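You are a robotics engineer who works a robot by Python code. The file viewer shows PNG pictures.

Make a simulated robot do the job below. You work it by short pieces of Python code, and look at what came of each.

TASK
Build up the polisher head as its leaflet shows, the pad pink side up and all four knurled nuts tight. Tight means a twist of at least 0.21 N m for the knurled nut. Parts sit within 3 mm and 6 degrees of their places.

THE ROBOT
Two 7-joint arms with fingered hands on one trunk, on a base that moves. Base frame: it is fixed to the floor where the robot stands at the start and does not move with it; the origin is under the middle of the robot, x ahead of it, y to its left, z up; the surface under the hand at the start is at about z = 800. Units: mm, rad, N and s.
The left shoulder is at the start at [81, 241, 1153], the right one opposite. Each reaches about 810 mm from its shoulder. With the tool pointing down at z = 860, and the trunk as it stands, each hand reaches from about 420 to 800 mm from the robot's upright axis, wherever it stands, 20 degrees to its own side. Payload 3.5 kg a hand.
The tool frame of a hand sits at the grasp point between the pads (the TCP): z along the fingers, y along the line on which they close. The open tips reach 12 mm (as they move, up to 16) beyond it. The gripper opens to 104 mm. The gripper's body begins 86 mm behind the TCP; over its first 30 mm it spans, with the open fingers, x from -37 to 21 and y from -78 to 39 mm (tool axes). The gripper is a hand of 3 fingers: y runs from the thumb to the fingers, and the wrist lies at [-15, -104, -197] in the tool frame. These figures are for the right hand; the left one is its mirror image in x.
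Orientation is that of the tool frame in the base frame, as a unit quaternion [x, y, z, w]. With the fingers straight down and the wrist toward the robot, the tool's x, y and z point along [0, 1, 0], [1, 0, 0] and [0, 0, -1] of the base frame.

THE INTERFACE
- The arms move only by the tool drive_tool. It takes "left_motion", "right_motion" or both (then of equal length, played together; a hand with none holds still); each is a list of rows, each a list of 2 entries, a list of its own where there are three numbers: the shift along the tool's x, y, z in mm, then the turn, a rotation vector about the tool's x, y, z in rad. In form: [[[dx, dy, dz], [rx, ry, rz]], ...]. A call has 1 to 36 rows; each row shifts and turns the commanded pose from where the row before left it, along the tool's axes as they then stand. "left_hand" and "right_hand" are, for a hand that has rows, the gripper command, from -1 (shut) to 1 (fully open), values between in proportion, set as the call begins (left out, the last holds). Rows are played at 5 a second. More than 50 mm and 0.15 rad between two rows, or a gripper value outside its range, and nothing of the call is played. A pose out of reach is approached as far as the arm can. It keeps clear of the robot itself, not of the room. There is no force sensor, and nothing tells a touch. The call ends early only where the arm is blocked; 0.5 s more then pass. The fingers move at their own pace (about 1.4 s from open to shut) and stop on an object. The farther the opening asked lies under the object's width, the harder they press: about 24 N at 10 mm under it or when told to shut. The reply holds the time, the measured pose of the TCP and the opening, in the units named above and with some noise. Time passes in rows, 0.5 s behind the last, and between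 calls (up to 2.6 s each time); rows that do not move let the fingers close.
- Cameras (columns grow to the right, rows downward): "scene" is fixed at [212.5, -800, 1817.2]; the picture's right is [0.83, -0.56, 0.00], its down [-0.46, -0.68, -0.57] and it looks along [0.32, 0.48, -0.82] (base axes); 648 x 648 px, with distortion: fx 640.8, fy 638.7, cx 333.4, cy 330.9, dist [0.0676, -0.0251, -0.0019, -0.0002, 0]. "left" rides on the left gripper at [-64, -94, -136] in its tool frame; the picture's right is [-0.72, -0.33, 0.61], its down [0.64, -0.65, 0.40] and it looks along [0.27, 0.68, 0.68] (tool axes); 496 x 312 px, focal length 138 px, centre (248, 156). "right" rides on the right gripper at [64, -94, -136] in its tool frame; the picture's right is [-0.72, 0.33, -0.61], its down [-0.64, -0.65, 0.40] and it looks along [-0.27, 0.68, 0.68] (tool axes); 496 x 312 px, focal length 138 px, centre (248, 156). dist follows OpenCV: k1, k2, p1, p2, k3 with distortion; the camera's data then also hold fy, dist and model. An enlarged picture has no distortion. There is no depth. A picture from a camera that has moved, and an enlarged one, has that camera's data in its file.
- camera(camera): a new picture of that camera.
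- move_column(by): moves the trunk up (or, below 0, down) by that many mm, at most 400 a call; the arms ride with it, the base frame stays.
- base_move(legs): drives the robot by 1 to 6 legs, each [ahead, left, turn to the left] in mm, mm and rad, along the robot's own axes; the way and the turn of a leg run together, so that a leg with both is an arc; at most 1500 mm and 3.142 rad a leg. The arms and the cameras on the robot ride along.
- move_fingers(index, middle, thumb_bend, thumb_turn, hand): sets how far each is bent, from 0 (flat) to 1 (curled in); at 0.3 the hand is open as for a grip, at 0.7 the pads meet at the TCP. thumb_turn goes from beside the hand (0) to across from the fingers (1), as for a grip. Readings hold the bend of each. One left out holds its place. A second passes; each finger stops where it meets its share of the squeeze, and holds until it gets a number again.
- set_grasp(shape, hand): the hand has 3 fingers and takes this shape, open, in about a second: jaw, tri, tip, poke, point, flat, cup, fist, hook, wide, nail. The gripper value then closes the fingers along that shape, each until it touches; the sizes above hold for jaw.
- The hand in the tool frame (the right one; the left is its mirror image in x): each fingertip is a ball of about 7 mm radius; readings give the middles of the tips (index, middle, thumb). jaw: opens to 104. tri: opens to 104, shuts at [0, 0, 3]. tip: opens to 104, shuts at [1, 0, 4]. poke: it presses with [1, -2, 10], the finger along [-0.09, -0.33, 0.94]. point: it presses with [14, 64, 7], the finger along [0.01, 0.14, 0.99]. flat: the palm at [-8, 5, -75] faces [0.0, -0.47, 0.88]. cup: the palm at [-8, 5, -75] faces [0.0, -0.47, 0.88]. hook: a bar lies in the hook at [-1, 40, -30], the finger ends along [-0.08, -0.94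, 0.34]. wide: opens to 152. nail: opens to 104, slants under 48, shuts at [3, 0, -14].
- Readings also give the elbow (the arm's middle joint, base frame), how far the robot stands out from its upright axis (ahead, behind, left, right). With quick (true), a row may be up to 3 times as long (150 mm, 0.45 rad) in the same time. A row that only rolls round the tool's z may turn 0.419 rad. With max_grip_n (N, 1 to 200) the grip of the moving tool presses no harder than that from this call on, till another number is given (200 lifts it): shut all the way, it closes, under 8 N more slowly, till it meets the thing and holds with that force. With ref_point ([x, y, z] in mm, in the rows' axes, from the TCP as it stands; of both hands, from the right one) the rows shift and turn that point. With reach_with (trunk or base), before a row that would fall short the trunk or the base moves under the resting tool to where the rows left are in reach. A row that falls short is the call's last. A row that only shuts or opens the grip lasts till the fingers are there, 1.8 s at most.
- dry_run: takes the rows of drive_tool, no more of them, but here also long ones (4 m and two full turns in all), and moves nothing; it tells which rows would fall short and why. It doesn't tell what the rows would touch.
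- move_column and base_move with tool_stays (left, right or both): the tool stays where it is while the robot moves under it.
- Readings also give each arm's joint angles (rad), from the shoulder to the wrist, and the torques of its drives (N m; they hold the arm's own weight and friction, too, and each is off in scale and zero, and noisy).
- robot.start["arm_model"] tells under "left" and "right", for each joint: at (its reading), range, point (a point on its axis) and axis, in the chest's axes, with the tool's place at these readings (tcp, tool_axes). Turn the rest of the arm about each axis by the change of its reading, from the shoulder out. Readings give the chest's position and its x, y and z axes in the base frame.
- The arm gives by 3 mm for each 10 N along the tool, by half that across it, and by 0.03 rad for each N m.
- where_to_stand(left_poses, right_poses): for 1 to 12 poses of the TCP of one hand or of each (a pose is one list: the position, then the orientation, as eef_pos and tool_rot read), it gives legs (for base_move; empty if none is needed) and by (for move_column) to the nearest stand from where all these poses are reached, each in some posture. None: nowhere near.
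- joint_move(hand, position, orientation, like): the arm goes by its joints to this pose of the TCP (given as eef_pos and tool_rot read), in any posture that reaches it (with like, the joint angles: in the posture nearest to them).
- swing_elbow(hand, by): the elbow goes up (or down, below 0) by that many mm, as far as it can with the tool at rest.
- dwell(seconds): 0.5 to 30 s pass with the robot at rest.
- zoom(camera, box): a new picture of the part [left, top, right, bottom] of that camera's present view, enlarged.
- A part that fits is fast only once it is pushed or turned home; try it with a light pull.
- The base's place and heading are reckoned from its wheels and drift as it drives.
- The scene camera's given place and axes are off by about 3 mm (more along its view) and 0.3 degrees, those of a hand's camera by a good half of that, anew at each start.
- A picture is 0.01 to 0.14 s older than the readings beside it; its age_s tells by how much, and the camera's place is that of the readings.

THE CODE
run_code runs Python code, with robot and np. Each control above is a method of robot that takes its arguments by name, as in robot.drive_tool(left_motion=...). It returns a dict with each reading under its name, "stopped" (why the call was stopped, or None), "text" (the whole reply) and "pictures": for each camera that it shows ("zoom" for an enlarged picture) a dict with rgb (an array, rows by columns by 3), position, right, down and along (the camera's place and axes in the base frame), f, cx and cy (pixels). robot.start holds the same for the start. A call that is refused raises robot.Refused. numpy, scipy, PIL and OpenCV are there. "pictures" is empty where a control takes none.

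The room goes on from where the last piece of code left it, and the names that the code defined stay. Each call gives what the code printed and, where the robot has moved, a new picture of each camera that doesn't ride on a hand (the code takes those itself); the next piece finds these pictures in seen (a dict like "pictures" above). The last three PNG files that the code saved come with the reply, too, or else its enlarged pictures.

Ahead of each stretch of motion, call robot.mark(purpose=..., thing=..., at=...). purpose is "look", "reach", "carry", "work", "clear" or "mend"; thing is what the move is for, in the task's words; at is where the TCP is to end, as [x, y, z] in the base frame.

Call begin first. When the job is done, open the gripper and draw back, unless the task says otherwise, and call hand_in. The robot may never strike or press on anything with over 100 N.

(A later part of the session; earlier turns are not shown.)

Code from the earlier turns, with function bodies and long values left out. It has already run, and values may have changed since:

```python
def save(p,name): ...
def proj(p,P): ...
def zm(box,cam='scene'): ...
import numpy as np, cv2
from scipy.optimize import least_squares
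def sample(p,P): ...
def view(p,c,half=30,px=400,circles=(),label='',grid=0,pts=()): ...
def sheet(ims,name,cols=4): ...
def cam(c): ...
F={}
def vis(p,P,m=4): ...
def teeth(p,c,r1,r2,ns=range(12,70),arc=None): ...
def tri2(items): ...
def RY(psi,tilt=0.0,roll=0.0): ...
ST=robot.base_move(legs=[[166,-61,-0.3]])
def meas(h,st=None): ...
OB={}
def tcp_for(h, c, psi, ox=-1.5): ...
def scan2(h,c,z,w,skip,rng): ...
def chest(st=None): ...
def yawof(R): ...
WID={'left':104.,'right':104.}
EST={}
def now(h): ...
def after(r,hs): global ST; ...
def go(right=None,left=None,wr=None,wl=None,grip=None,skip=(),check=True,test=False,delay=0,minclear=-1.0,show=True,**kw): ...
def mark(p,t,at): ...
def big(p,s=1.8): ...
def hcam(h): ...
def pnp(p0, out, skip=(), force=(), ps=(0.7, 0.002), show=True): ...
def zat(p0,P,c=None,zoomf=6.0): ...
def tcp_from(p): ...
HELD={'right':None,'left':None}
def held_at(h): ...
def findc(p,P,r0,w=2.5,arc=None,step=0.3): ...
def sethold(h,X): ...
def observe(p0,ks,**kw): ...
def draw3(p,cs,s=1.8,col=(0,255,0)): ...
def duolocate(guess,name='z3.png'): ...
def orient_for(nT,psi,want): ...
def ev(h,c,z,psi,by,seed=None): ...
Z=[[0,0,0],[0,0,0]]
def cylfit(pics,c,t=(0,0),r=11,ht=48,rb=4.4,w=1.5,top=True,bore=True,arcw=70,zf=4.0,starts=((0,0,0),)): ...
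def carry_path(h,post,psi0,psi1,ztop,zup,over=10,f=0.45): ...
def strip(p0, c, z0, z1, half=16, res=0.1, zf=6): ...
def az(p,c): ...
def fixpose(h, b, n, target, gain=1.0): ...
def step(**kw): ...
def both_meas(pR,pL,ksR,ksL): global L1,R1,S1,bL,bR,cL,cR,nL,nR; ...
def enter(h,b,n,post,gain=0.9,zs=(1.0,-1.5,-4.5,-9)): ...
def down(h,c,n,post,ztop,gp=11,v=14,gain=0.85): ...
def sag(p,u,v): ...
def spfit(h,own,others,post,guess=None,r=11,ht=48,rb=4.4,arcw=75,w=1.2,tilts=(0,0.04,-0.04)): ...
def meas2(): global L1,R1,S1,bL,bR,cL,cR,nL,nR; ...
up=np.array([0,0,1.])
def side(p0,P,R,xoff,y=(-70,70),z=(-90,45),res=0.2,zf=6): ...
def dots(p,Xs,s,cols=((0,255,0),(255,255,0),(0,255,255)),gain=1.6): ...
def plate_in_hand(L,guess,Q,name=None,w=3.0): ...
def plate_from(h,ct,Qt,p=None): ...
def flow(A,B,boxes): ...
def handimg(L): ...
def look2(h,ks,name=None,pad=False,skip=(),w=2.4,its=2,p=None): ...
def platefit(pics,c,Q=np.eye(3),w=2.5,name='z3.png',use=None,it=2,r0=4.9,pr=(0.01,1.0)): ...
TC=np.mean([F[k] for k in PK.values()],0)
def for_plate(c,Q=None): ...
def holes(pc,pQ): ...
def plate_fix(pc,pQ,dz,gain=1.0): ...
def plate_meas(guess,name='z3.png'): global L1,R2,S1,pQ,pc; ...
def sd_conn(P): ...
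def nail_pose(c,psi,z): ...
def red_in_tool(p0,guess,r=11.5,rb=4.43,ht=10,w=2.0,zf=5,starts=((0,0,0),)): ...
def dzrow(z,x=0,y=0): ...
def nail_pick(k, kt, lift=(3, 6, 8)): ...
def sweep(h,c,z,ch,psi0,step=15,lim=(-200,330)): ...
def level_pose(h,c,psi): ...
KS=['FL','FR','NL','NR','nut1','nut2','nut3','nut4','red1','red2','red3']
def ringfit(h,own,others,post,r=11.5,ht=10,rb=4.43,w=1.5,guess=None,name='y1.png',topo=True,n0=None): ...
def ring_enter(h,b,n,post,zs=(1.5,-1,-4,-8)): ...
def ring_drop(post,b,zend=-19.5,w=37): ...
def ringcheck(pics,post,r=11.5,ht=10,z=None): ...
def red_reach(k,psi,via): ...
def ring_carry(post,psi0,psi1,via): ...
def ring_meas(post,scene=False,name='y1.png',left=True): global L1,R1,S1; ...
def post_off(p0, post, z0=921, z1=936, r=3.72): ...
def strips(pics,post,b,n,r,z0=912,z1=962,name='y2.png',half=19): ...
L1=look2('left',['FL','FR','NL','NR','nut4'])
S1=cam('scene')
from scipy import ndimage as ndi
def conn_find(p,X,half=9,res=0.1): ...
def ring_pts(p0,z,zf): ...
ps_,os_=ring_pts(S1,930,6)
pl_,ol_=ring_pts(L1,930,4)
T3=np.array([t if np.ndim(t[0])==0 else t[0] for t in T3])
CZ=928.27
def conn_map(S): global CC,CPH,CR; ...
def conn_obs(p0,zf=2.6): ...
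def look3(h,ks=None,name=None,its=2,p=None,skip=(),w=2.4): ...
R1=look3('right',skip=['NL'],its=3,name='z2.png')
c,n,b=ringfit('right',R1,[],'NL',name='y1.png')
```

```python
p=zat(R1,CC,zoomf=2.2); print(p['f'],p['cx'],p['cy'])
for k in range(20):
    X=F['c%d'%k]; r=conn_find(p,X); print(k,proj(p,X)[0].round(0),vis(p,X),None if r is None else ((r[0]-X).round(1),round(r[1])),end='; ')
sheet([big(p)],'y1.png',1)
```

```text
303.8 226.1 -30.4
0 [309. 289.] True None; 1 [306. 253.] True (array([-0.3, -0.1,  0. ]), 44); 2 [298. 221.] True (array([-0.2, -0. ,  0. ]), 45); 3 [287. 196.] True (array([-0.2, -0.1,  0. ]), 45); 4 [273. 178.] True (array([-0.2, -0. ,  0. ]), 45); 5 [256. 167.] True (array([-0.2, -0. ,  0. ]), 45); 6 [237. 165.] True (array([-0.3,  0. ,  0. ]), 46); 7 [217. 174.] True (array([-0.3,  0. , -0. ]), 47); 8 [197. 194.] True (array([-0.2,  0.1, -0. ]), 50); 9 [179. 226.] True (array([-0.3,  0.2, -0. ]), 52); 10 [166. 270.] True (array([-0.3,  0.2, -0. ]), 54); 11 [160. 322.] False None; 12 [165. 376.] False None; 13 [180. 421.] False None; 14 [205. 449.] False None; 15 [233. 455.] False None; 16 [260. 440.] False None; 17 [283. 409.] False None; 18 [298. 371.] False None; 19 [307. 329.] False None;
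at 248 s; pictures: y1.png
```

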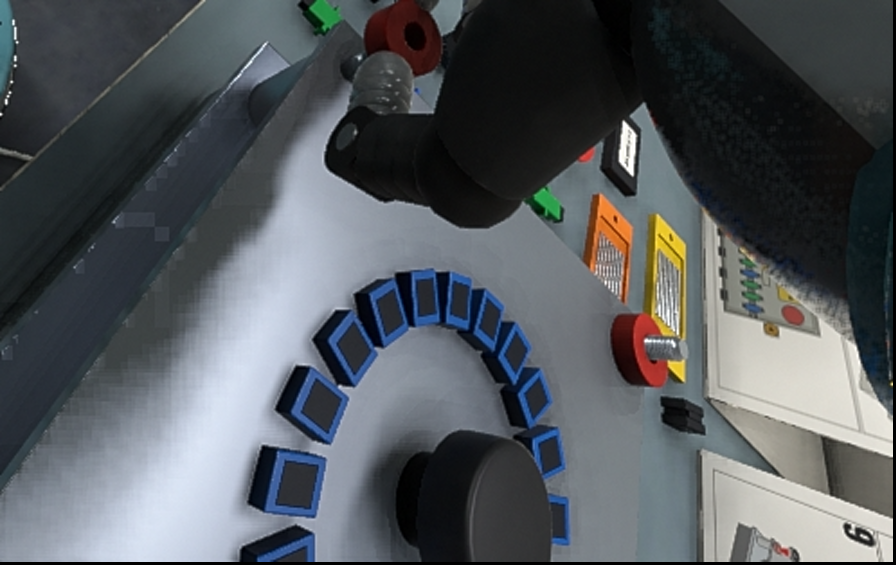

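```python
print(len(conn_obs(R1)))
def conn_obs(p0):
    if p0['position'][2]<CZ+60: return []
    ks=[k for k in range(20) if vis(p0,F['c%d'%k]) and (p0['position'][2]-CZ)/np.linalg.norm(p0['position']-F['c%d'%k])>0.42]
    o=[]; ps=[]
    for k in ks:
        X=F['c%d'%k]; p=next((q for q in ps if vis(q,X,45)),None)
        if p is None: p=zat(p0,X,zoomf=4); ps.append(p)
        r=conn_find(p,X)
        if r and 42<r[1]<72 and np.linalg.norm(r[0]-X)<3: o.append(['c%d'%k,p,r[0],True])
    return o
R1=look3('right',skip=['NL'],its=3)
HELD['right']['c']=np.array([-0.15,0.27,-16.2])
c,n,b=ringfit('right',R1,[],'NL',name='y1.png'); strips([R1],'NL',b,n,11.5,name='z1.png')
```

```text
0
pnp right [-0.   -0.02  0.07] [ 0.1 -0.2  0.1] {'FL': 0.04, 'c1': 0.0, 'c2': 0.01, 'c3': 0.02, 'c4': 0.02, 'c5': 0.03, 'c6': 0.03, 'c7': 0.02, 'c8': 0.01, 'c9': 0.03, 'c10': 0.04}
right tcp [ 462.5 -168.7  940.1] read [ 463.3 -168.5  941.3] yaw 80.4
right top [ 462.67 -168.61  955.47] n [ 0.033 -0.019  0.999] e 0.06 bottom-post [-2.63 -0.95  2.39] in tool [ -0.51   0.85 -15.37]
right t [ 0.73 -0.68  0.  ] ring side offset -1.26 post seen at 0.84
at 248 s; pictures: y1.png, z1.png
```

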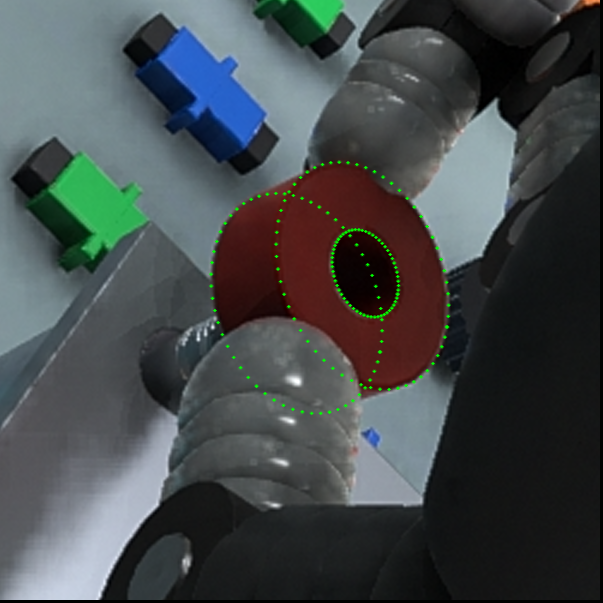

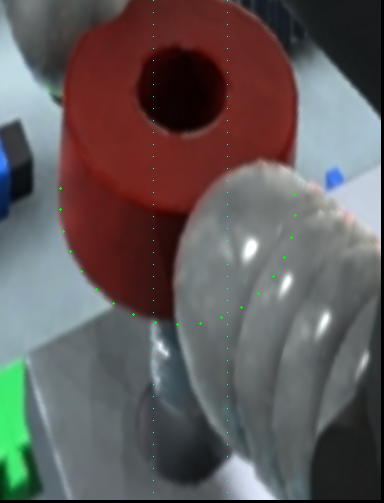

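```python
def ring_own(post,name='y1.png',r=11.5,ht=10,rb=4.43,bias=1.2,h='right'):
    p0=look3(h,skip=[post],its=2); c,n,b=ringfit(h,p0,[],post,r=r,ht=ht,rb=rb,name=name)
    d=p0['position']-c; d=d/np.linalg.norm(d)*bias; c=c+d; b=b+d; sethold(h,c); print('   corrected bottom-post',(b-F[post]).round(2)); return c,n,b,p0
c,n,b,R1=ring_own('NL')
t=fixpose('right',b,n,F['NL']+[0,0,2.2],0.95); mark('carry','red spacer',t[0]-[0,0,19]); step(right=[t])
c,n,b,R1=ring_own('NL'); strips([R1],'NL',b,n,11.5,name='z1.png')
```

```text
pnp right [-0.01 -0.03  0.09] [ 0.1 -0.2  0.1] {'FL': 0.05, 'c1': 0.0, 'c2': 0.01, 'c3': 0.02, 'c4': 0.03, 'c5': 0.04, 'c6': 0.03, 'c7': 0.02, 'c8': 0.02, 'c9': 0.04, 'c10': 0.05}
right tcp [ 462.5 -168.7  940. ] read [ 463.3 -168.5  941.3] yaw 80.4
right top [ 462.67 -168.63  955.44] n [ 0.03  -0.014  0.999] e 0.05 bottom-post [-2.59 -1.03  2.36] in tool [ -0.48   0.82 -15.39]
   corrected bottom-post [-3.18 -1.67  3.18]
right at [ 463.8 -166.1  941.3] err [-1.9  1.1  2.2] None
pnp right [ 0.   -0.13  0.11] [ 0.6 -0.2  0.3] {'FL': 0.05, 'nut4': 0.05, 'c2': 0.01, 'c3': 0.03, 'c4': 0.01, 'c5': 0.01, 'c6': 0.01, 'c7': 0.01, 'c8': 0.01, 'c9': 0.02, 'c10': 0.01}
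right tcp [ 464.2 -166.6  940.3] read [ 463.8 -166.1  941.3] yaw 80.6
right top [ 463.86 -166.36  955.66] n [-0.001 -0.011  1.   ] e 0.05 bottom-post [-1.09  1.21  2.57] in tool [ -0.54   0.88 -15.31]
   corrected bottom-post [-1.71  0.58  3.38]
right t [ 0.7  -0.71  0.  ] ring side offset -1.62 post seen at -0.22
at 249 s; pictures: scene, y1.png, z1.png
```

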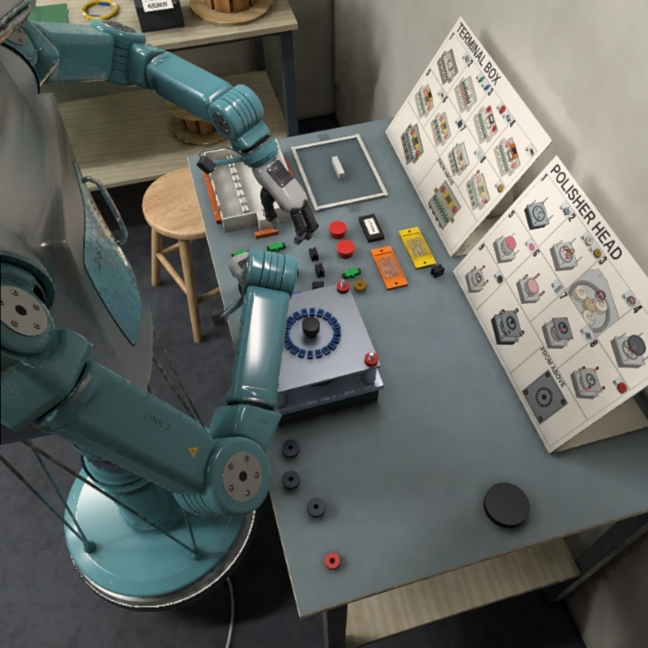

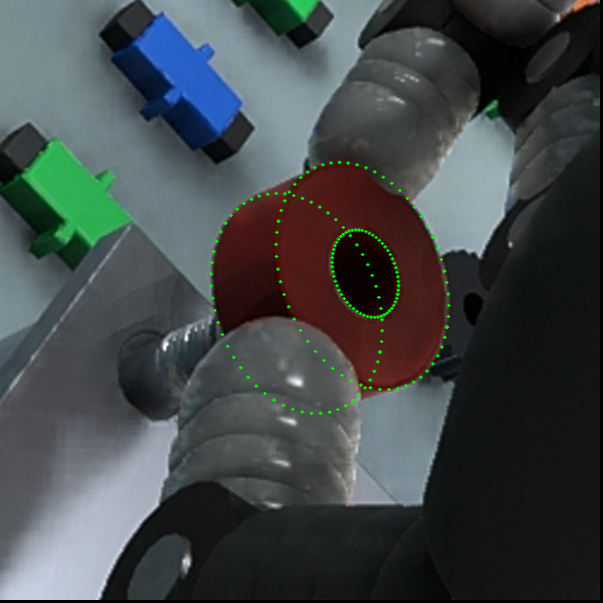

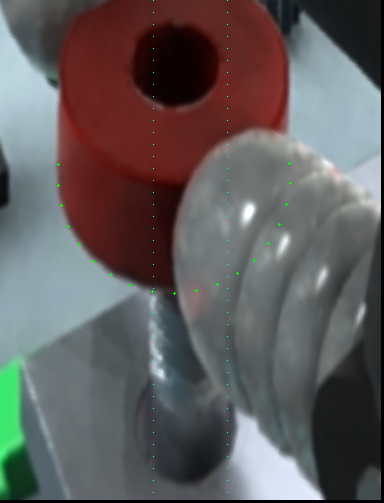

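```python
c0=HELD['right']['c'].copy()
ts=ring_enter('right',b,n,'NL',zs=(2.2,0.7,-1.2,-3.5,-7)); mark('carry','red spacer',ts[-1][0]-[0,0,9]); step(right=ts)
c,n,b,R1=ring_own('NL'); print('slip',(HELD['right']['c']-c0).round(2))
```

```text
right at [ 465.5 -167.   930. ] err [-0.2  0.2  0.1] None
pnp right [-0.1   0.01  0.11] [-0.1  0.2  0.2] {'FL': 0.03, 'c2': 0.01, 'c3': 0.01, 'c4': 0.01, 'c5': 0.02, 'c6': 0.03, 'c7': 0.02, 'c8': 0.01, 'c9': 0.02, 'c10': 0.03}
right tcp [ 466.5 -167.2  929.4] read [ 465.5 -167.   930. ] yaw 80.6
right top [ 467.09 -165.82  943.48] n [-0.009 -0.017  1.   ] e 0.07 bottom-post [ 2.22  1.81 -9.6 ] in tool [ -1.25   1.91 -13.94]
   corrected bottom-post [ 1.6   1.19 -8.78]
slip [-0.71  1.02  1.37]
at 250 s; pictures: scene, y1.png
```

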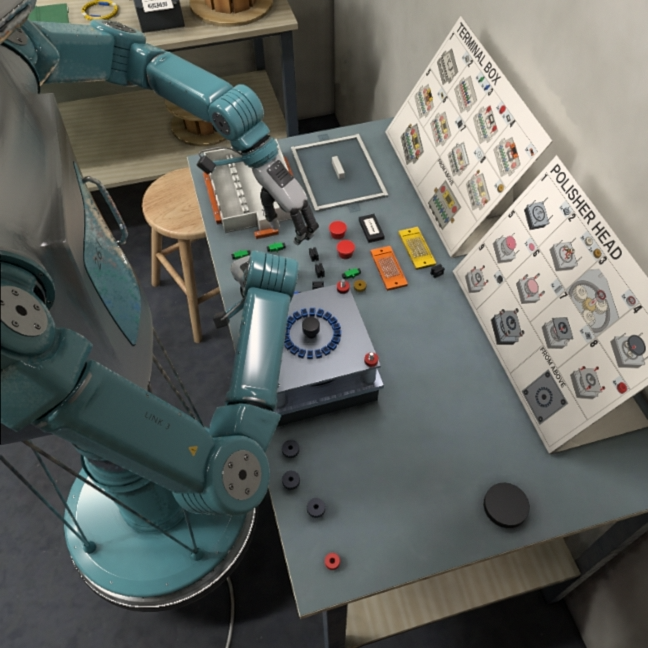

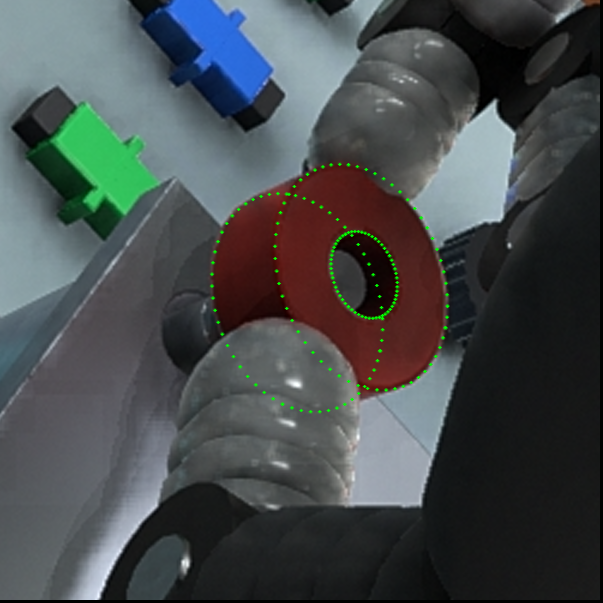

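```python
ring_drop('NL',F['NL']+[0.4,0.1,-7.2],zend=-17)
P,R=now('right')
via=[(P+[0,0,56],RY(80),25,18),(np.array([400,-470,975.]),RY(70),46,80)]
g=nail_pose(F['red3'],60,798.5)
go(right=via+[(g[0]+[0,0,60],g[1],40,25)],skip=['NL','sNL','tp','rNL','red3','platen'],test=True)
kt=red_reach('red3',60,via)
L1=look3('left'); S1=cam('scene'); sheet(ringcheck([L1,S1],'NL'),'y1.png',4)
```

```text
right at [ 467.1 -166.   922.2] err [0.9 1.3 2.6] None
right w 36.3 [[2.3, 26.0, -14.2], [-9.1, -3.4, -47.8], [1.2, -26.4, -14.3]] [467.5, -165.9, 922.1] None
right rows 15 clear 22.9 NR @6
every row is in reach
right fingertips at the last pose, as now bent (base frame): [[367.0, -550.0, 871.0], [361.0, -582.0, 904.0], [340.0, -595.0, 872.0]]
[(np.float64(21.97492579597905), 'nut3'), (np.float64(44.21968588263856), 'nut3'), (np.float64(97.66173799946873), 'nut3')]
right at [ 356.9 -572.3  796.8] err [-1.8  1.2 -1.7] [-0.13  0.39 -0.02] w 36.6 stopped None
pnp right [-0.18 -0.21  0.07] [0.2 0.2 0.6] {'nut1': 0.02, 'nut2': 0.07, 'nut3': 0.06, 'red3': 0.06}
right tcp [ 356.  -573.1  796.6] read [ 356.9 -572.3  796.8] yaw 59.8
in tool [ -1.1    0.37 -12.49] [98.1, -582.4, 1137.9]
red [ 358.05 -572.91  808.06] n [-0.009 -0.011  1.   ] e 0.05 in tool [ -1.65   1.19 -11.46]
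pnp left [-0.3  -0.02 -0.18] [-0.1 -1.1 -0.3] {'FL': 0.04, 'FR': 0.17, 'NL': 0.15, 'NR': 0.2, 'nut4': 0.05, 'red3': 0.18, 'c0': 0.05, 'c1': 0.05, 'c2': 0.04, 'c3': 0.01, 'c4': 0.03, 'c5': 0.03, 'c6': 0.04, 'c7': 0.04, 'c8': 0.02, 'c9': 0.03, 'c10': 0.04, 'c12': 0.12, 'c13': 0.07, 'c17': 0.06, 'c18': 0.12, 'c19': 0.11}
left tcp [592.1 -70.5 958.1] read [591.  -71.4 956.8] yaw -70.0
NL off [-0.07  0.23] top z 930.27 [-0.005  0.004  1.   ] e 0.07
at 256 s; pictures: scene, z3.png, y1.png
```

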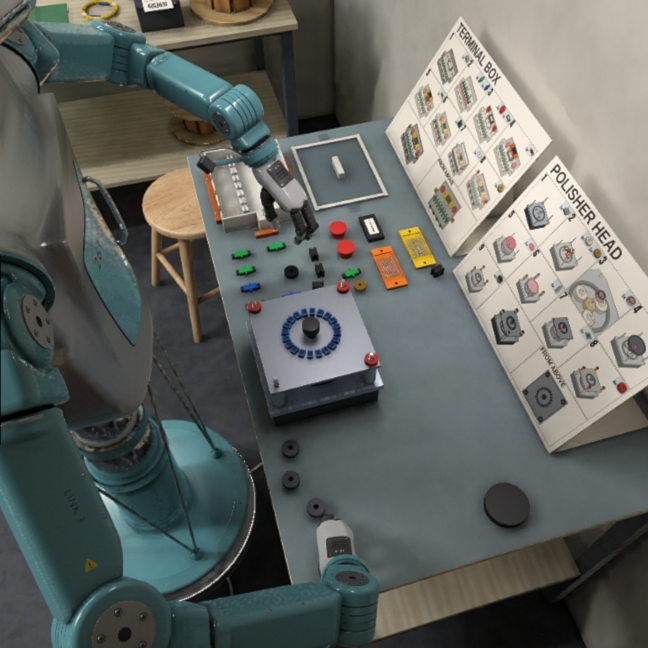

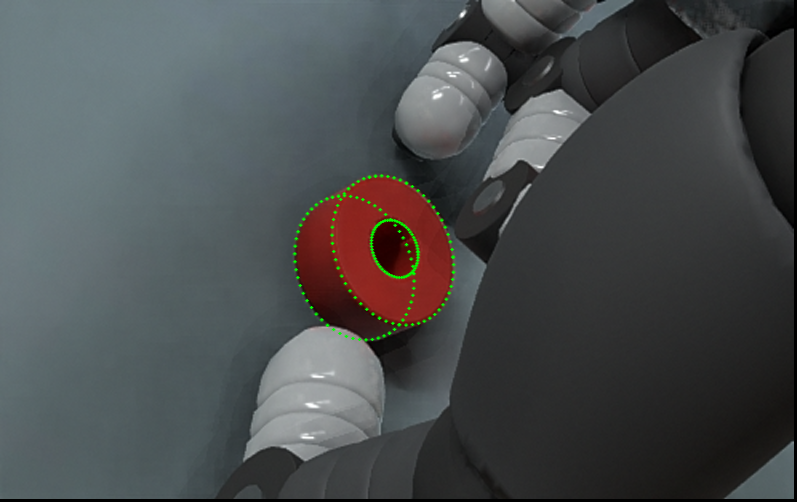

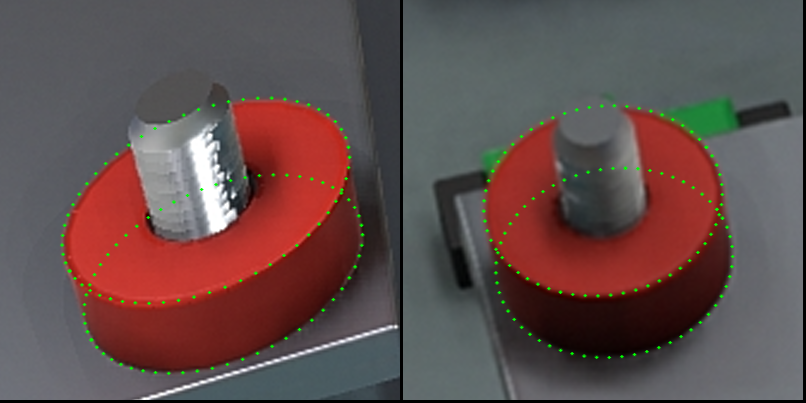

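```python
mark('reach','red spacer',[*F['red3'][:2],793])
c,n=nail_pick('red3',kt+[0,0,0.3])
HELD['right']['c']+=np.array([0.6,-1.0,-1.4])
if abs(HELD['right']['c'][2]+16.5)<3 and n[2]>0.99:
    c0=held_at('right')
    ring_carry('NR',60,120,[(c0+[8,35,160],80,44,80)])
    L1=look3('left',skip=['NR']); R1=look3('right',skip=['NR']); c,n,b=ringfit('right',R1,[L1],'NR'); strips([R1,L1],'NR',b,n,11.5,name='z1.png')
```

```text
down [ 357.2 -573.8  793.1]
[[3.0, 14.7, -12.7], [-9.5, -4.1, -52.5], [2.9, -17.0, -14.6]] 16.2
up [ 358.1 -573.7  810.6] [[3.0, 14.7, -12.7], [-8.9, -4.2, -55.6], [2.9, -17.0, -14.6]] 15.9
red [ 358.83 -571.67  823.14] n [0.027 0.048 0.998] e 0.05 in tool [  0.21   1.52 -14.06]
right rows 14 clear 34.0 nut3 @0
right at [ 417.1 -321.7  942.4] err [-0.8 -2.1  0.8] [ 0.14 -0.28 -0.46] w 16.6 stopped None
[239.4, -539.2, 1115.1] [0.723, 0.66, -0.911, 1.794, 1.606, -1.656, -1.463] [[3.5, 15.1, -13.7], [-9.6, -3.5, -56.4], [2.9, -17.0, -14.6]]
pnp left [ 0.07 -0.03 -0.01] [0.2 0.1 0. ] {'FL': 0.1, 'FR': 0.1, 'NL': 0.08, 'nut4': 0.06, 'c0': 0.06, 'c1': 0.03, 'c2': 0.05, 'c3': 0.03, 'c4': 0.03, 'c5': 0.03, 'c6': 0.03, 'c7': 0.02, 'c8': 0.01, 'c9': 0.01, 'c10': 0.03, 'c12': 0.08, 'c13': 0.03, 'c17': 0.06, 'c18': 0.14}
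left tcp [592.2 -70.7 958.2] read [591.  -71.6 956.8] yaw -70.1
pnp right [-0.01  0.01 -0.02] [-0.1  0.1  0.1] {'FL': 0.03, 'nut1': 0.05, 'nut2': 0.08, 'nut3': 0.09, 'c0': 0.03, 'c1': 0.03, 'c5': 0.01, 'c13': 0.01, 'c14': 0.01, 'c15': 0.02, 'c16': 0.0, 'c17': 0.03, 'c18': 0.01, 'c19': 0.0}
right tcp [ 417.3 -321.6  942.2] read [ 417.1 -321.7  942.4] yaw 119.6
right top [ 417.12 -322.64  958.09] n [-0.016 -0.007  1.   ] e 0.09 bottom-post [-0.18 -2.39  5.01] in tool [  0.74  -0.02 -15.87]
right t [ 1.   -0.04  0.  ] ring side offset -0.09 post seen at -0.14
left t [-0.97  0.25  0.  ] ring side offset -0.42 post seen at 0.04
at 263 s; pictures: scene, y1.png, z1.png
```

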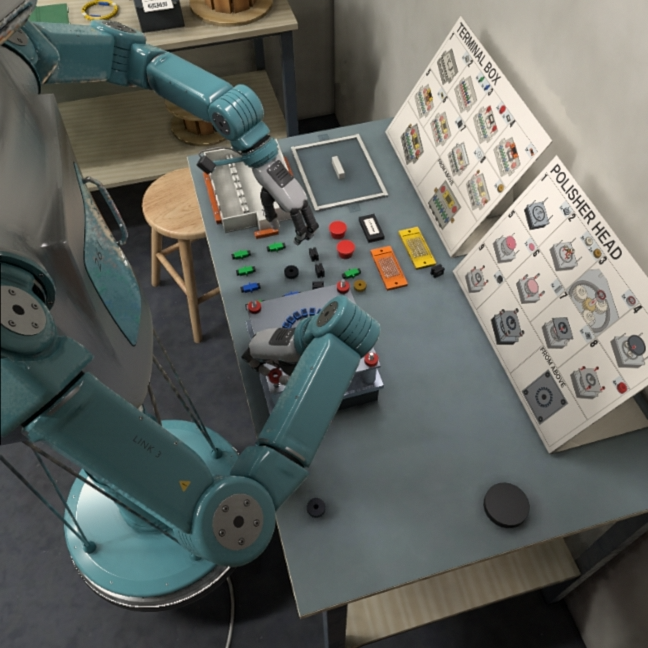

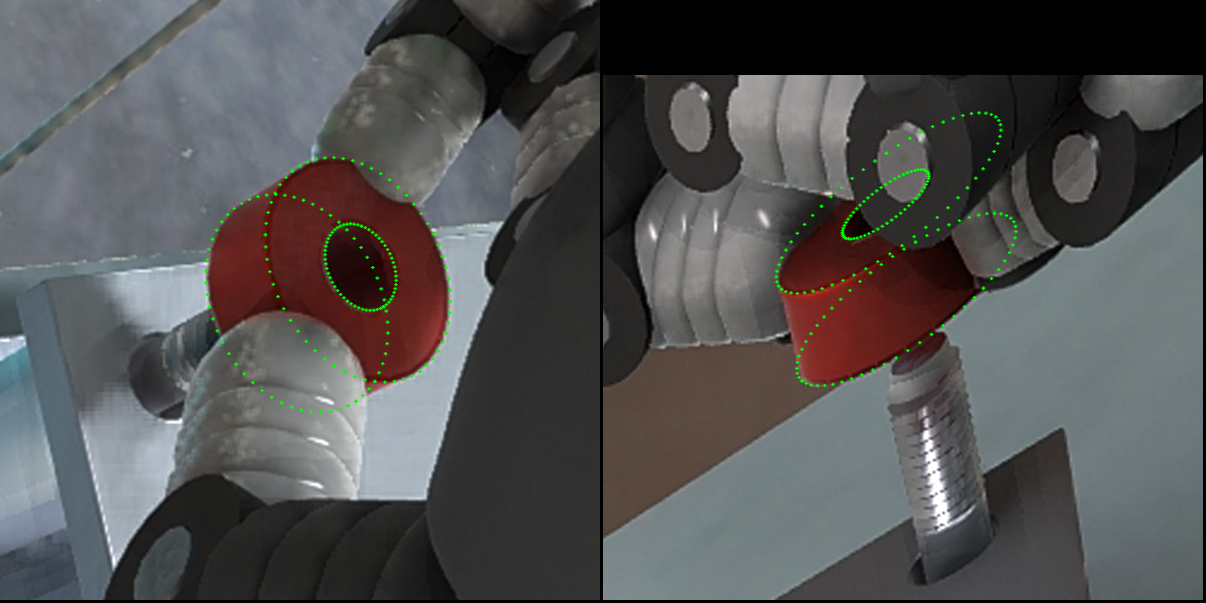

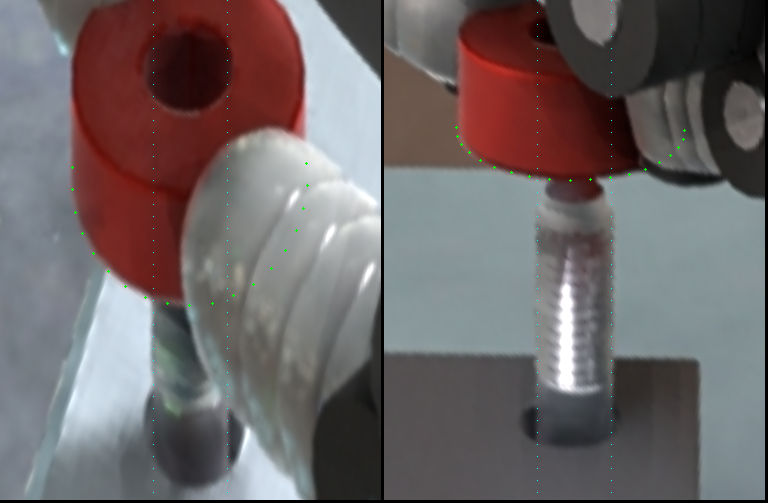

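```python
t=fixpose('right',b,n,F['NR']+[0,0,2.0],0.9); mark('carry','red spacer',t[0]-[0,0,19]); step(right=[t])
L1=look3('left',skip=['NR']); R1=look3('right',skip=['NR']); c,n,b=ringfit('right',R1,[L1],'NR',name='z1.png')
if np.hypot(*(b-F['NR'])[:2])<1.9:
    c0=HELD['right']['c'].copy()
    ts=ring_enter('right',b,n,'NR',zs=(min(1.2,b[2]-943.07-0.5),-1.0,-3.5,-7)); step(right=ts)
    L1=look3('left',skip=['NR']); R1=look3('right',skip=['NR']); c,n,b=ringfit('right',R1,[L1],'NR'); print('slip',(HELD['right']['c']-c0).round(2))
```

```text
right at [ 417.9 -319.2  938.3] err [ 0.5  0.3 -0.9] None
pnp left [ 0.05 -0.02 -0.  ] [0.1 0.1 0. ] {'FL': 0.1, 'FR': 0.06, 'NL': 0.03, 'nut4': 0.05, 'c0': 0.04, 'c1': 0.04, 'c2': 0.05, 'c3': 0.01, 'c4': 0.02, 'c5': 0.0, 'c6': 0.03, 'c7': 0.03, 'c8': 0.03, 'c9': 0.02, 'c10': 0.04, 'c12': 0.07, 'c13': 0.05, 'c18': 0.14}
left tcp [592.3 -70.4 958.1] read [591.1 -71.3 956.6] yaw -70.1
pnp right [ 0.09 -0.03  0.05] [ 0.4 -0.3  0. ] {'FL': 0.03, 'nut1': 0.03, 'nut2': 0.02, 'nut3': 0.03, 'c0': 0.02, 'c1': 0.01, 'c5': 0.05, 'c13': 0.03, 'c14': 0.01, 'c15': 0.02, 'c16': 0.01, 'c17': 0.02, 'c18': 0.01, 'c19': 0.03}
right tcp [ 418.5 -319.3  939.7] read [ 417.9 -319.2  938.3] yaw 119.6
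right top [ 418.5  -320.28  955.59] n [0.001 0.008 1.   ] e 0.10 bottom-post [ 1.03 -0.18  2.51] in tool [  0.73  -0.05 -15.91]
right at [ 416.7 -319.8  929.6] err [-0.9 -0.7 -0.6] None
pnp left [ 0.05 -0.06 -0.04] [ 0.1  0.1 -0. ] {'FL': 0.05, 'FR': 0.1, 'NL': 0.07, 'nut4': 0.04, 'c0': 0.04, 'c1': 0.05, 'c2': 0.03, 'c3': 0.02, 'c4': 0.02, 'c5': 0.01, 'c6': 0.03, 'c7': 0.03, 'c8': 0.02, 'c9': 0.03, 'c10': 0.02, 'c12': 0.08, 'c13': 0.04, 'c17': 0.08, 'c18': 0.18}
left tcp [592.2 -70.6 958.1] read [591.  -71.4 956.7] yaw -70.1
pnp right [-0.01  0.02  0.06] [-0.2 -0.2  0.2] {'FL': 0.07, 'nut1': 0.05, 'nut2': 0.03, 'nut3': 0.02, 'c0': 0.02, 'c1': 0.03, 'c5': 0.02, 'c6': 0.03, 'c13': 0.01, 'c14': 0.01, 'c15': 0.02, 'c16': 0.03, 'c17': 0.03, 'c18': 0.03, 'c19': 0.02}
right tcp [ 417.8 -319.1  930. ] read [ 416.7 -319.8  929.6] yaw 119.6
right top [ 417.84 -320.    945.73] n [ 0.008 -0.015  1.   ] e 0.09 bottom-post [ 0.3   0.34 -7.35] in tool [  0.68   0.   -15.75]
slip [-0.05  0.05  0.16]
at 265 s; pictures: scene, z1.png, y1.png
```

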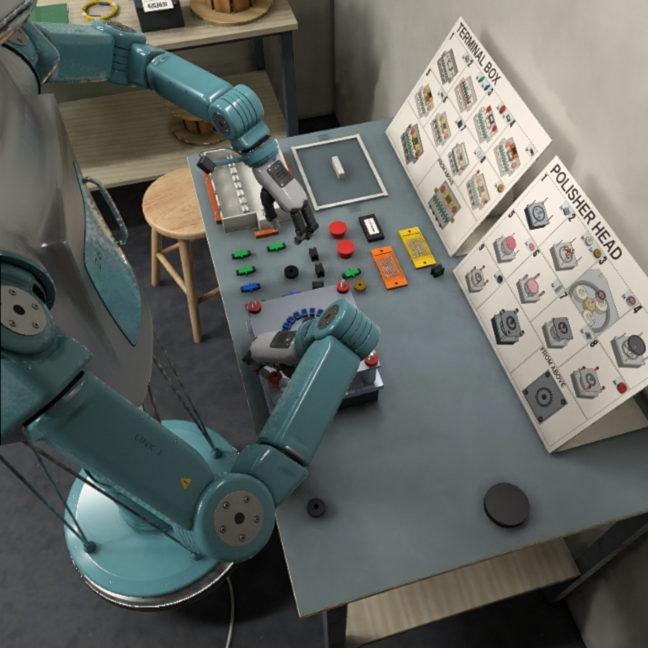

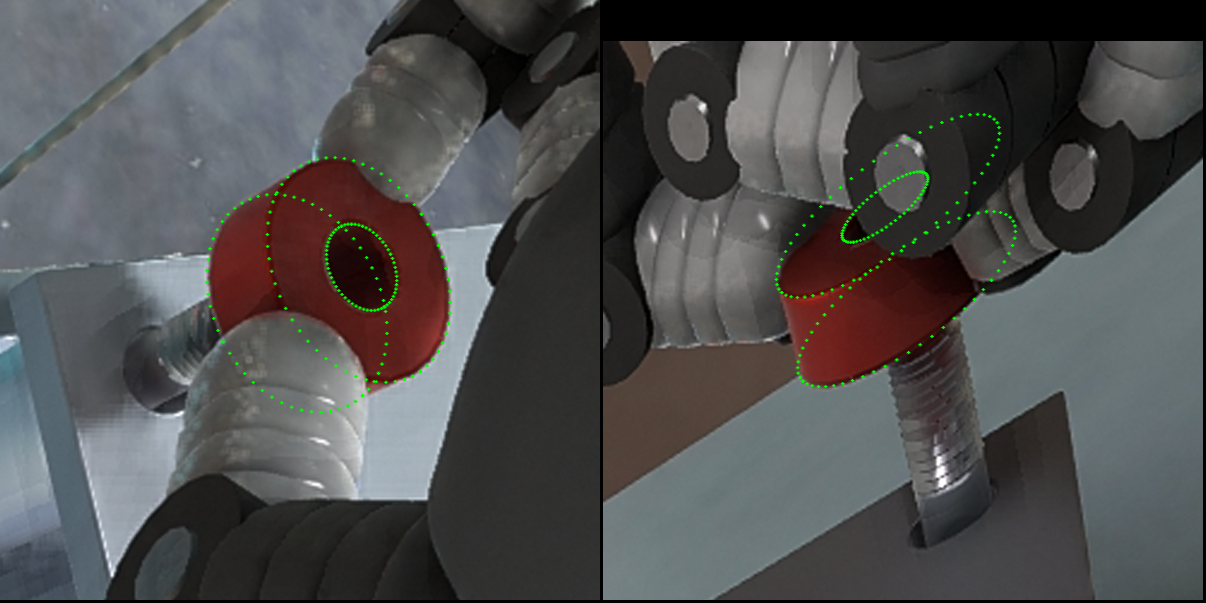

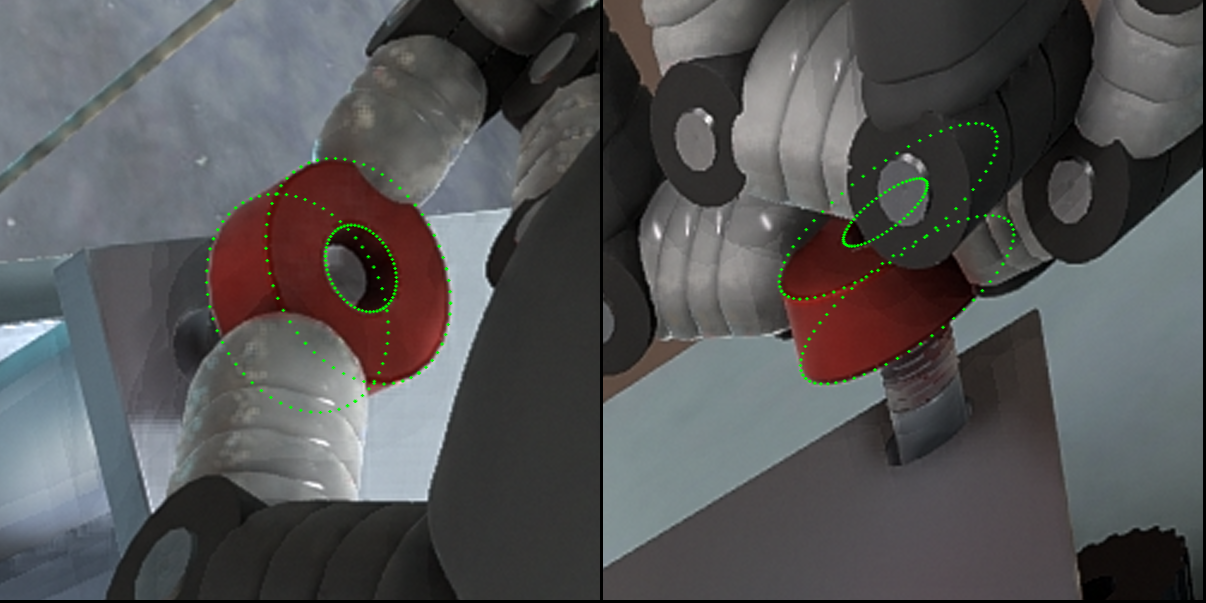

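```python
ring_drop('NR',b,zend=-17)
rng=range(-40,181,10)
qr=np.array(ST['right_joint angles'])
for k in ('nut1','nut2','nut3'):
    print(k,scan2('right',F[k],813,48,[k],rng)); print('    ',' '.join('%d:%s'%(p,ev('right',F[k],813,p,150)) for p in rng))
print('hover104',scan2('right',F['nut1'],880,104,['nut1'],rng))
print('nut4',scan2('left',F['nut4'],813,48,['nut4'],range(-160,41,10)))
print(ST["right joints allow a turn about the tool's z of"],[k for k in ST if 'allow' in k])
ch=chest()
for h,k,p0 in (('right','FR',60),('right','NR',105),('right','FL',60),('right','NL',90),('left','FL',-75),('left','NL',-120),('left','FR',-75),('left','NR',-120)):
    o=sweep(h,F[k],950,ch,p0); print(h,k,' '.join('%d:%.2f'%(p,o[p][2]) for p in sorted(o)) if o else None)
```

```text
right at [ 417.2 -319.3  920.7] err [-0.5 -0.   0.4] None
right w 36.4 [[3.0, 25.1, -14.5], [-9.0, -2.7, -50.2], [1.8, -26.1, -14.3]] [417.1, -319.2, 920.9] None
nut1 -40:18 -30:22 -20:26 -10:20 0:13 10:7 20:1 30:-4 40:-7 50:-9 60:-9 70:-9 80:-9 90:-9 100:-8 110:-5 120:2 130:9 140:17 150:23 160:21 170:13 180:7
     -40:0.46 -30:0.44 -20:0.44 -10:0.44 0:0.45 10:0.48 20:0.51 30:0.56 40:0.60 50:0.66 60:0.72 70:0.78 80:0.84 90:0.83 100:0.73 110:0.65 120:0.57 130:0.50 140:0.45 150:0.40 160:0.36 170:0.33 180:0.31
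nut2 -40:12 -30:17 -20:23 -10:24 0:18 10:12 20:7 30:2 40:-1 50:-2 60:0 70:-2 80:-2 90:1 100:5 110:8 120:11 130:15 140:20 150:25 160:31 170:32 180:26
     -40:0.41 -30:0.41 -20:0.41 -10:0.43 0:0.45 10:0.49 20:0.53 30:0.58 40:0.63 50:0.68 60:0.74 70:0.80 80:0.86 90:0.83 100:0.73 110:0.64 120:0.56 130:0.50 140:0.44 150:0.40 160:0.36 170:0.34 180:0.32
nut3 -40:20 -30:25 -20:31 -10:36 0:42 10:40 20:35 30:29 40:23 50:18 60:12 70:8 80:5 90:5 100:6 110:4 120:5 130:7 140:12 150:17 160:23 170:29 180:35
     -40:0.49 -30:0.49 -20:0.51 -10:0.54 0:0.58 10:0.62 20:0.68 30:0.74 40:0.80 50:0.87 60:0.93 70:0.97 80:0.84 90:0.73 100:0.64 110:0.56 120:0.49 130:0.43 140:0.39 150:0.36 160:0.33 170:0.32 180:0.23
hover104 -40:28 -30:35 -20:32 -10:23 0:14 10:6 20:-1 30:-7 40:-11 50:-13 60:-13 70:-15 80:-16 90:-13 100:-7 110:1 120:10 130:18 140:27 150:35 160:42 170:34 180:26
nut4 -160:12 -150:10 -140:8 -130:7 -120:6 -110:7 -100:7 -90:7 -80:6 -70:7 -60:3 -50:-0 -40:-1 -30:1 -20:-0 -10:-0 0:2 10:6 20:8 30:8 40:10
[3.316, -2.269] ["right joints allow a turn about the tool's z of"]
right FR -90:0.06 -75:0.07 -60:0.06 -45:0.21 -30:0.38 -15:0.56 0:0.58 15:0.64 30:0.72 45:0.83 60:0.75 75:0.66 90:0.56 105:0.45 120:0.34 135:0.24 150:0.16 165:0.11 180:0.09
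right NR 15:0.06 30:0.12 45:0.20 60:0.29 75:0.39 90:0.49 105:0.52 120:0.48 135:0.43 150:0.39 165:0.35 180:0.32 195:0.30 210:0.29 225:0.29 240:0.21 255:0.09
right FL -60:0.06 -45:0.17 -30:0.30 -15:0.45 0:0.60 15:0.66 30:0.68 45:0.68 60:0.64 75:0.61 90:0.54 105:0.44 120:0.25
right NL -45:0.10 -30:0.12 -15:0.13 0:0.27 15:0.30 30:0.31 45:0.36 60:0.43 75:0.53 90:0.64 105:0.66 120:0.60 135:0.53 150:0.45 165:0.37 180:0.30 195:0.24 210:0.20 225:0.18 240:0.16
left FL -150:0.43 -135:0.56 -120:0.65 -105:0.71 -90:0.74 -75:0.73 -60:0.73 -45:0.69 -30:0.55 -15:0.40 0:0.25 15:0.12
left NL -285:0.09 -270:0.21 -255:0.22 -240:0.24 -225:0.27 -210:0.33 -195:0.40 -180:0.47 -165:0.55 -150:0.62 -135:0.67 -120:0.56 -105:0.45 -90:0.36 -75:0.29 -60:0.25 -45:0.24 -30:0.24 -15:0.11 0:0.15 15:0.10
left FR -120:0.10 -105:0.24 -90:0.30 -75:0.29 -60:0.30 -45:0.26 -30:0.20 -15:0.11
left NR -180:0.07 -165:0.19 -150:0.29 -135:0.36 -120:0.40 -105:0.44 -90:0.45 -75:0.43 -60:0.38 -45:0.31 -30:0.23 -15:0.11
at 267 s; pictures: scene
```

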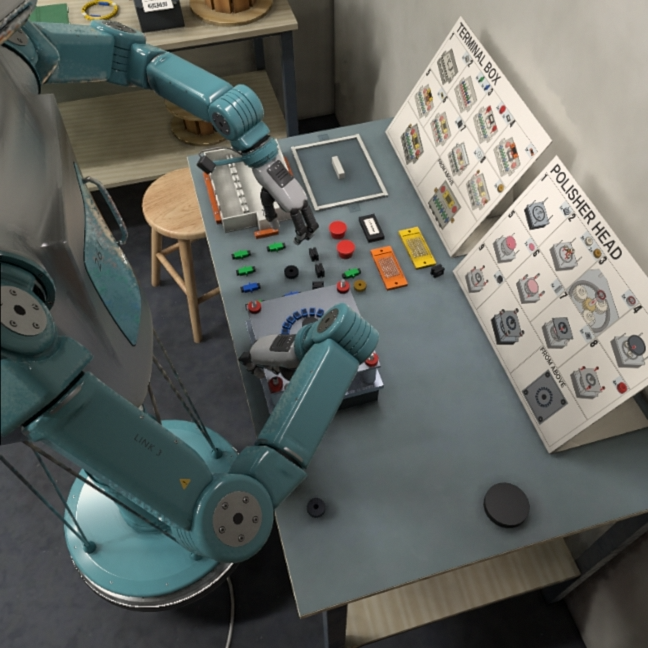

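```python
P,R=now('right'); NX=-1.2
g=tcp_for('right',[*F['nut1'][:2],900],150,NX)
mark('reach','knurled nut',g-[0,0,87])
go(right=[(P+[0,0,48],RY(120),22,12),(g+[0,0,66],RY(146),25,20),(g,RY(150),25)],skip=['NR','sNR','tp','rNR','platen'])
r=robot.set_grasp(shape='jaw',hand='right'); after(r,0); WID['right']=104; EST.pop('right',None)
R1=look3('right',name='z1.png'); L1=look3('left'); S1=cam('scene'); sheet(ringcheck([L1,R1],'NR'),'y1.png',4)
g=tcp_for('right',[*F['nut1'][:2],818],150,NX)
go(right=[(g,RY(150),16)],wr=46,skip=['nut1'],test=True)
```

```text
right rows 10 clear 38.1 base @9
right at [ 396.7 -383.9  900.3] err [-2.2 -1.3  0.3] [-0.19  0.55  0.41] w 36.2 stopped None
pnp right [ 0.26 -0.17 -0.01] [-0.2  0.6  1.3] {'NR': 0.03, 'nut1': 0.08, 'nut2': 0.02, 'c10': 0.03, 'c11': 0.03, 'c12': 0.03, 'c13': 0.03, 'c14': 0.02, 'c15': 0.03}
right tcp [ 397.6 -384.   900.3] read [ 396.5 -384.2  900.7] yaw 150.3
pnp left [-0.07 -0.02 -0.01] [-0.1 -0.2 -0.2] {'FL': 0.09, 'FR': 0.07, 'NL': 0.03, 'NR': 0.04, 'nut4': 0.02, 'c0': 0.05, 'c1': 0.04, 'c2': 0.04, 'c3': 0.02, 'c4': 0.01, 'c5': 0.01, 'c6': 0.02, 'c7': 0.01, 'c8': 0.01, 'c9': 0.02, 'c10': 0.05, 'c12': 0.1, 'c13': 0.08, 'c17': 0.08, 'c18': 0.14}
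left tcp [592.2 -70.5 958.1] read [591.  -71.4 956.7] yaw -70.1
NR off [-0.48 -0.52] top z 930.09 [0.02  0.004 1.   ] e 0.11
right rows 7 clear 22.0 tp @6
every row is in reach
right fingertips at the last pose, as now bent (base frame): [[345.0, -356.0, 815.0], [355.0, -342.0, 814.0], [449.0, -411.0, 816.0]]
at 270 s; pictures: scene, z1.png, y1.png
```

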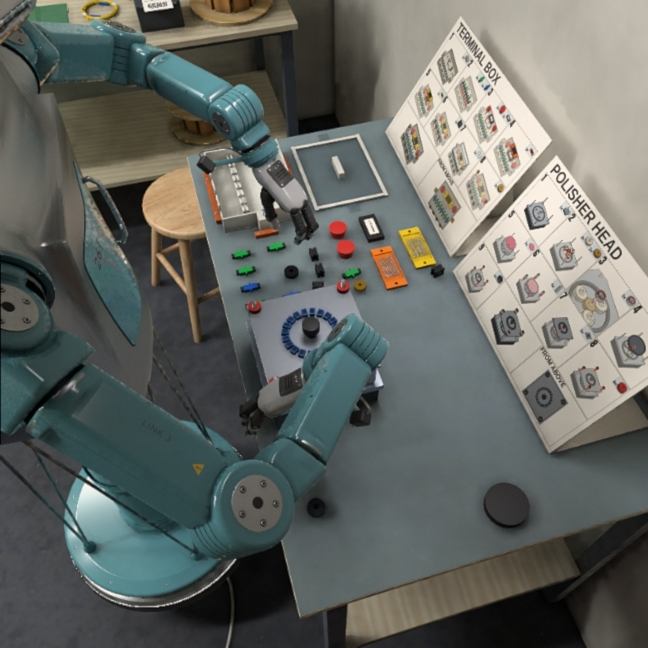

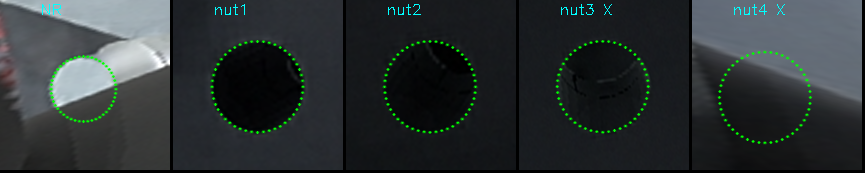

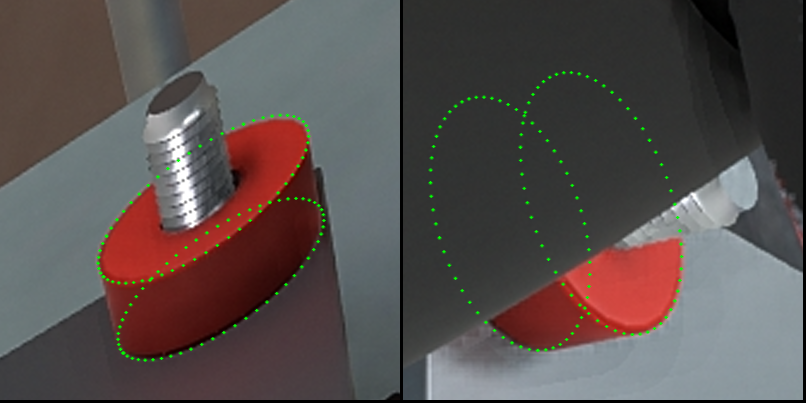

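```python
mark('reach','knurled nut',g-[0,0,5])
go(right=[(g,RY(150),16)],wr=46,skip=['nut1'])
R1=look3('right',name='z1.png'); P,R=now('right'); kt=R.T@(F['nut1']-P); print(kt.round(2))
p=zat(R1,F['nut1'],zoomf=5); I=draw3(p,[(F['nut1'],up,4.28),(F['nut1'],up,15),(F['nut1']-[0,0,16],up,15)],s=2.4)
sheet([np.clip(I*1.8,0,255).astype(np.uint8),np.clip(view(p,F['nut1'],22,748)*2.2,0,255).astype(np.uint8)],'y1.png',2)
```

```text
right rows 7 clear 22.0 tp @6
right at [ 397.5 -380.1  817.6] err [-1.4  2.5 -0.4] [ 0.06 -0.1  -0.16] w 45.6 stopped None
pnp right [ 0.11 -0.08  0.17] [ 0.2  0.  -0.4] {'nut1': 0.05, 'nut2': 0.04, 'nut3': 0.05}
right tcp [ 399.9 -380.3  817. ] read [ 397.5 -380.1  817.6] yaw 149.8
[ 1.3  -0.24  1.83]
at 272 s; pictures: scene, z1.png
```

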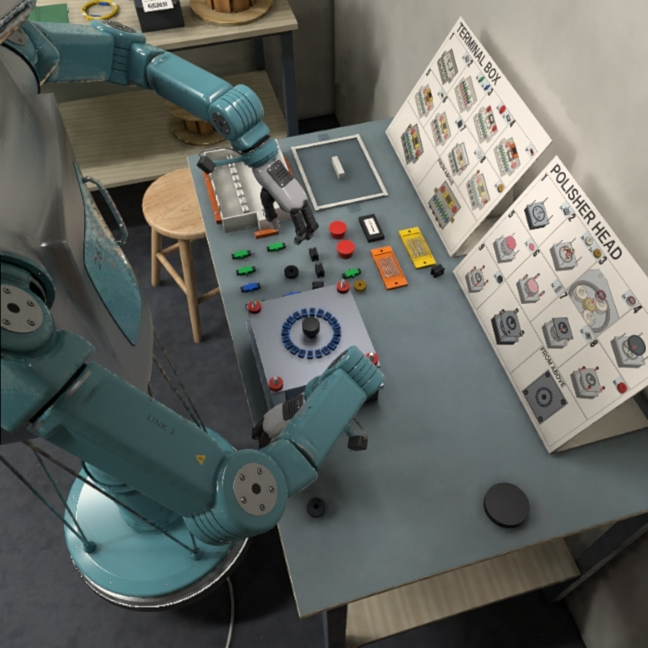

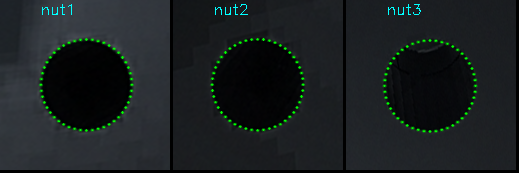

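```python
mark('reach','knurled nut',g-[0,0,5])
r=robot.drive_tool(right_motion=[dzrow(3.8,0.9*(kt[0]-NX),0.9*(kt[1]+0.3))]); after(r,0)
r=robot.drive_tool(right_motion=[Z],right_hand=-1,max_grip_n=14); after(r,0); EST.pop('right',None); print(meas('right')[0],ST['right_fingertips'],ST['right_gripper_width'])
R1=look3('right',['nut2','nut3']); P,R=now('right')
p=zat(R1,F['nut1'],zoomf=5); c,r_,e=findc(p,F['nut1'],4.28,3.5); print(c.round(2),r_,e,'in tool',(R.T@(c-P)).round(2))
I=draw3(p,[(c,up,4.28),(c,up,15),(c-[0,0,16],up,15)],s=2.2)
sheet([np.clip(I*1.8,0,255).astype(np.uint8)[:,100:1000],np.clip(view(p,c,22,686)*2.2,0,255).astype(np.uint8)],'y1.png',2)
print(teeth(p,c,13.6,15.2))
```

```text
[ 397.6 -382.   814. ] [[5.5, 17.0, 3.8], [-11.5, 17.6, 3.7], [0.2, -18.6, 3.1]] 20.2
pnp right [ 0.02 -0.1   0.02] [ 0.  -0.1  0. ] {'nut2': 0.01, 'nut3': 0.01}
right tcp [ 398.7 -382.4  813.5] read [ 397.6 -382.   814. ] yaw 149.9
[ 398.93 -380.8   815.18] 4.271188194191083 0.03560540843245735 in tool [-1.51  0.56 -1.65]
(array([0.00000000e+00, 4.36332313e-03, 8.72664626e-03, ...,
       6.27009534e+00, 6.27445866e+00, 6.27882198e+00], shape=(1440,)), array([[59.256844, 59.89856 , 59.48176 ],
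       [60.578354, 61.174294, 60.799057],
       [61.254128, 61.81096 , 61.488827],
       ...,
       [55.46258 , 56.260906, 55.744125],
       [56.60152 , 57.332523, 56.84326 ],
       [57.914787, 58.601414, 58.1457  ]], shape=(1440, 3), dtype=float32))
at 274 s; pictures: scene, y1.png
```

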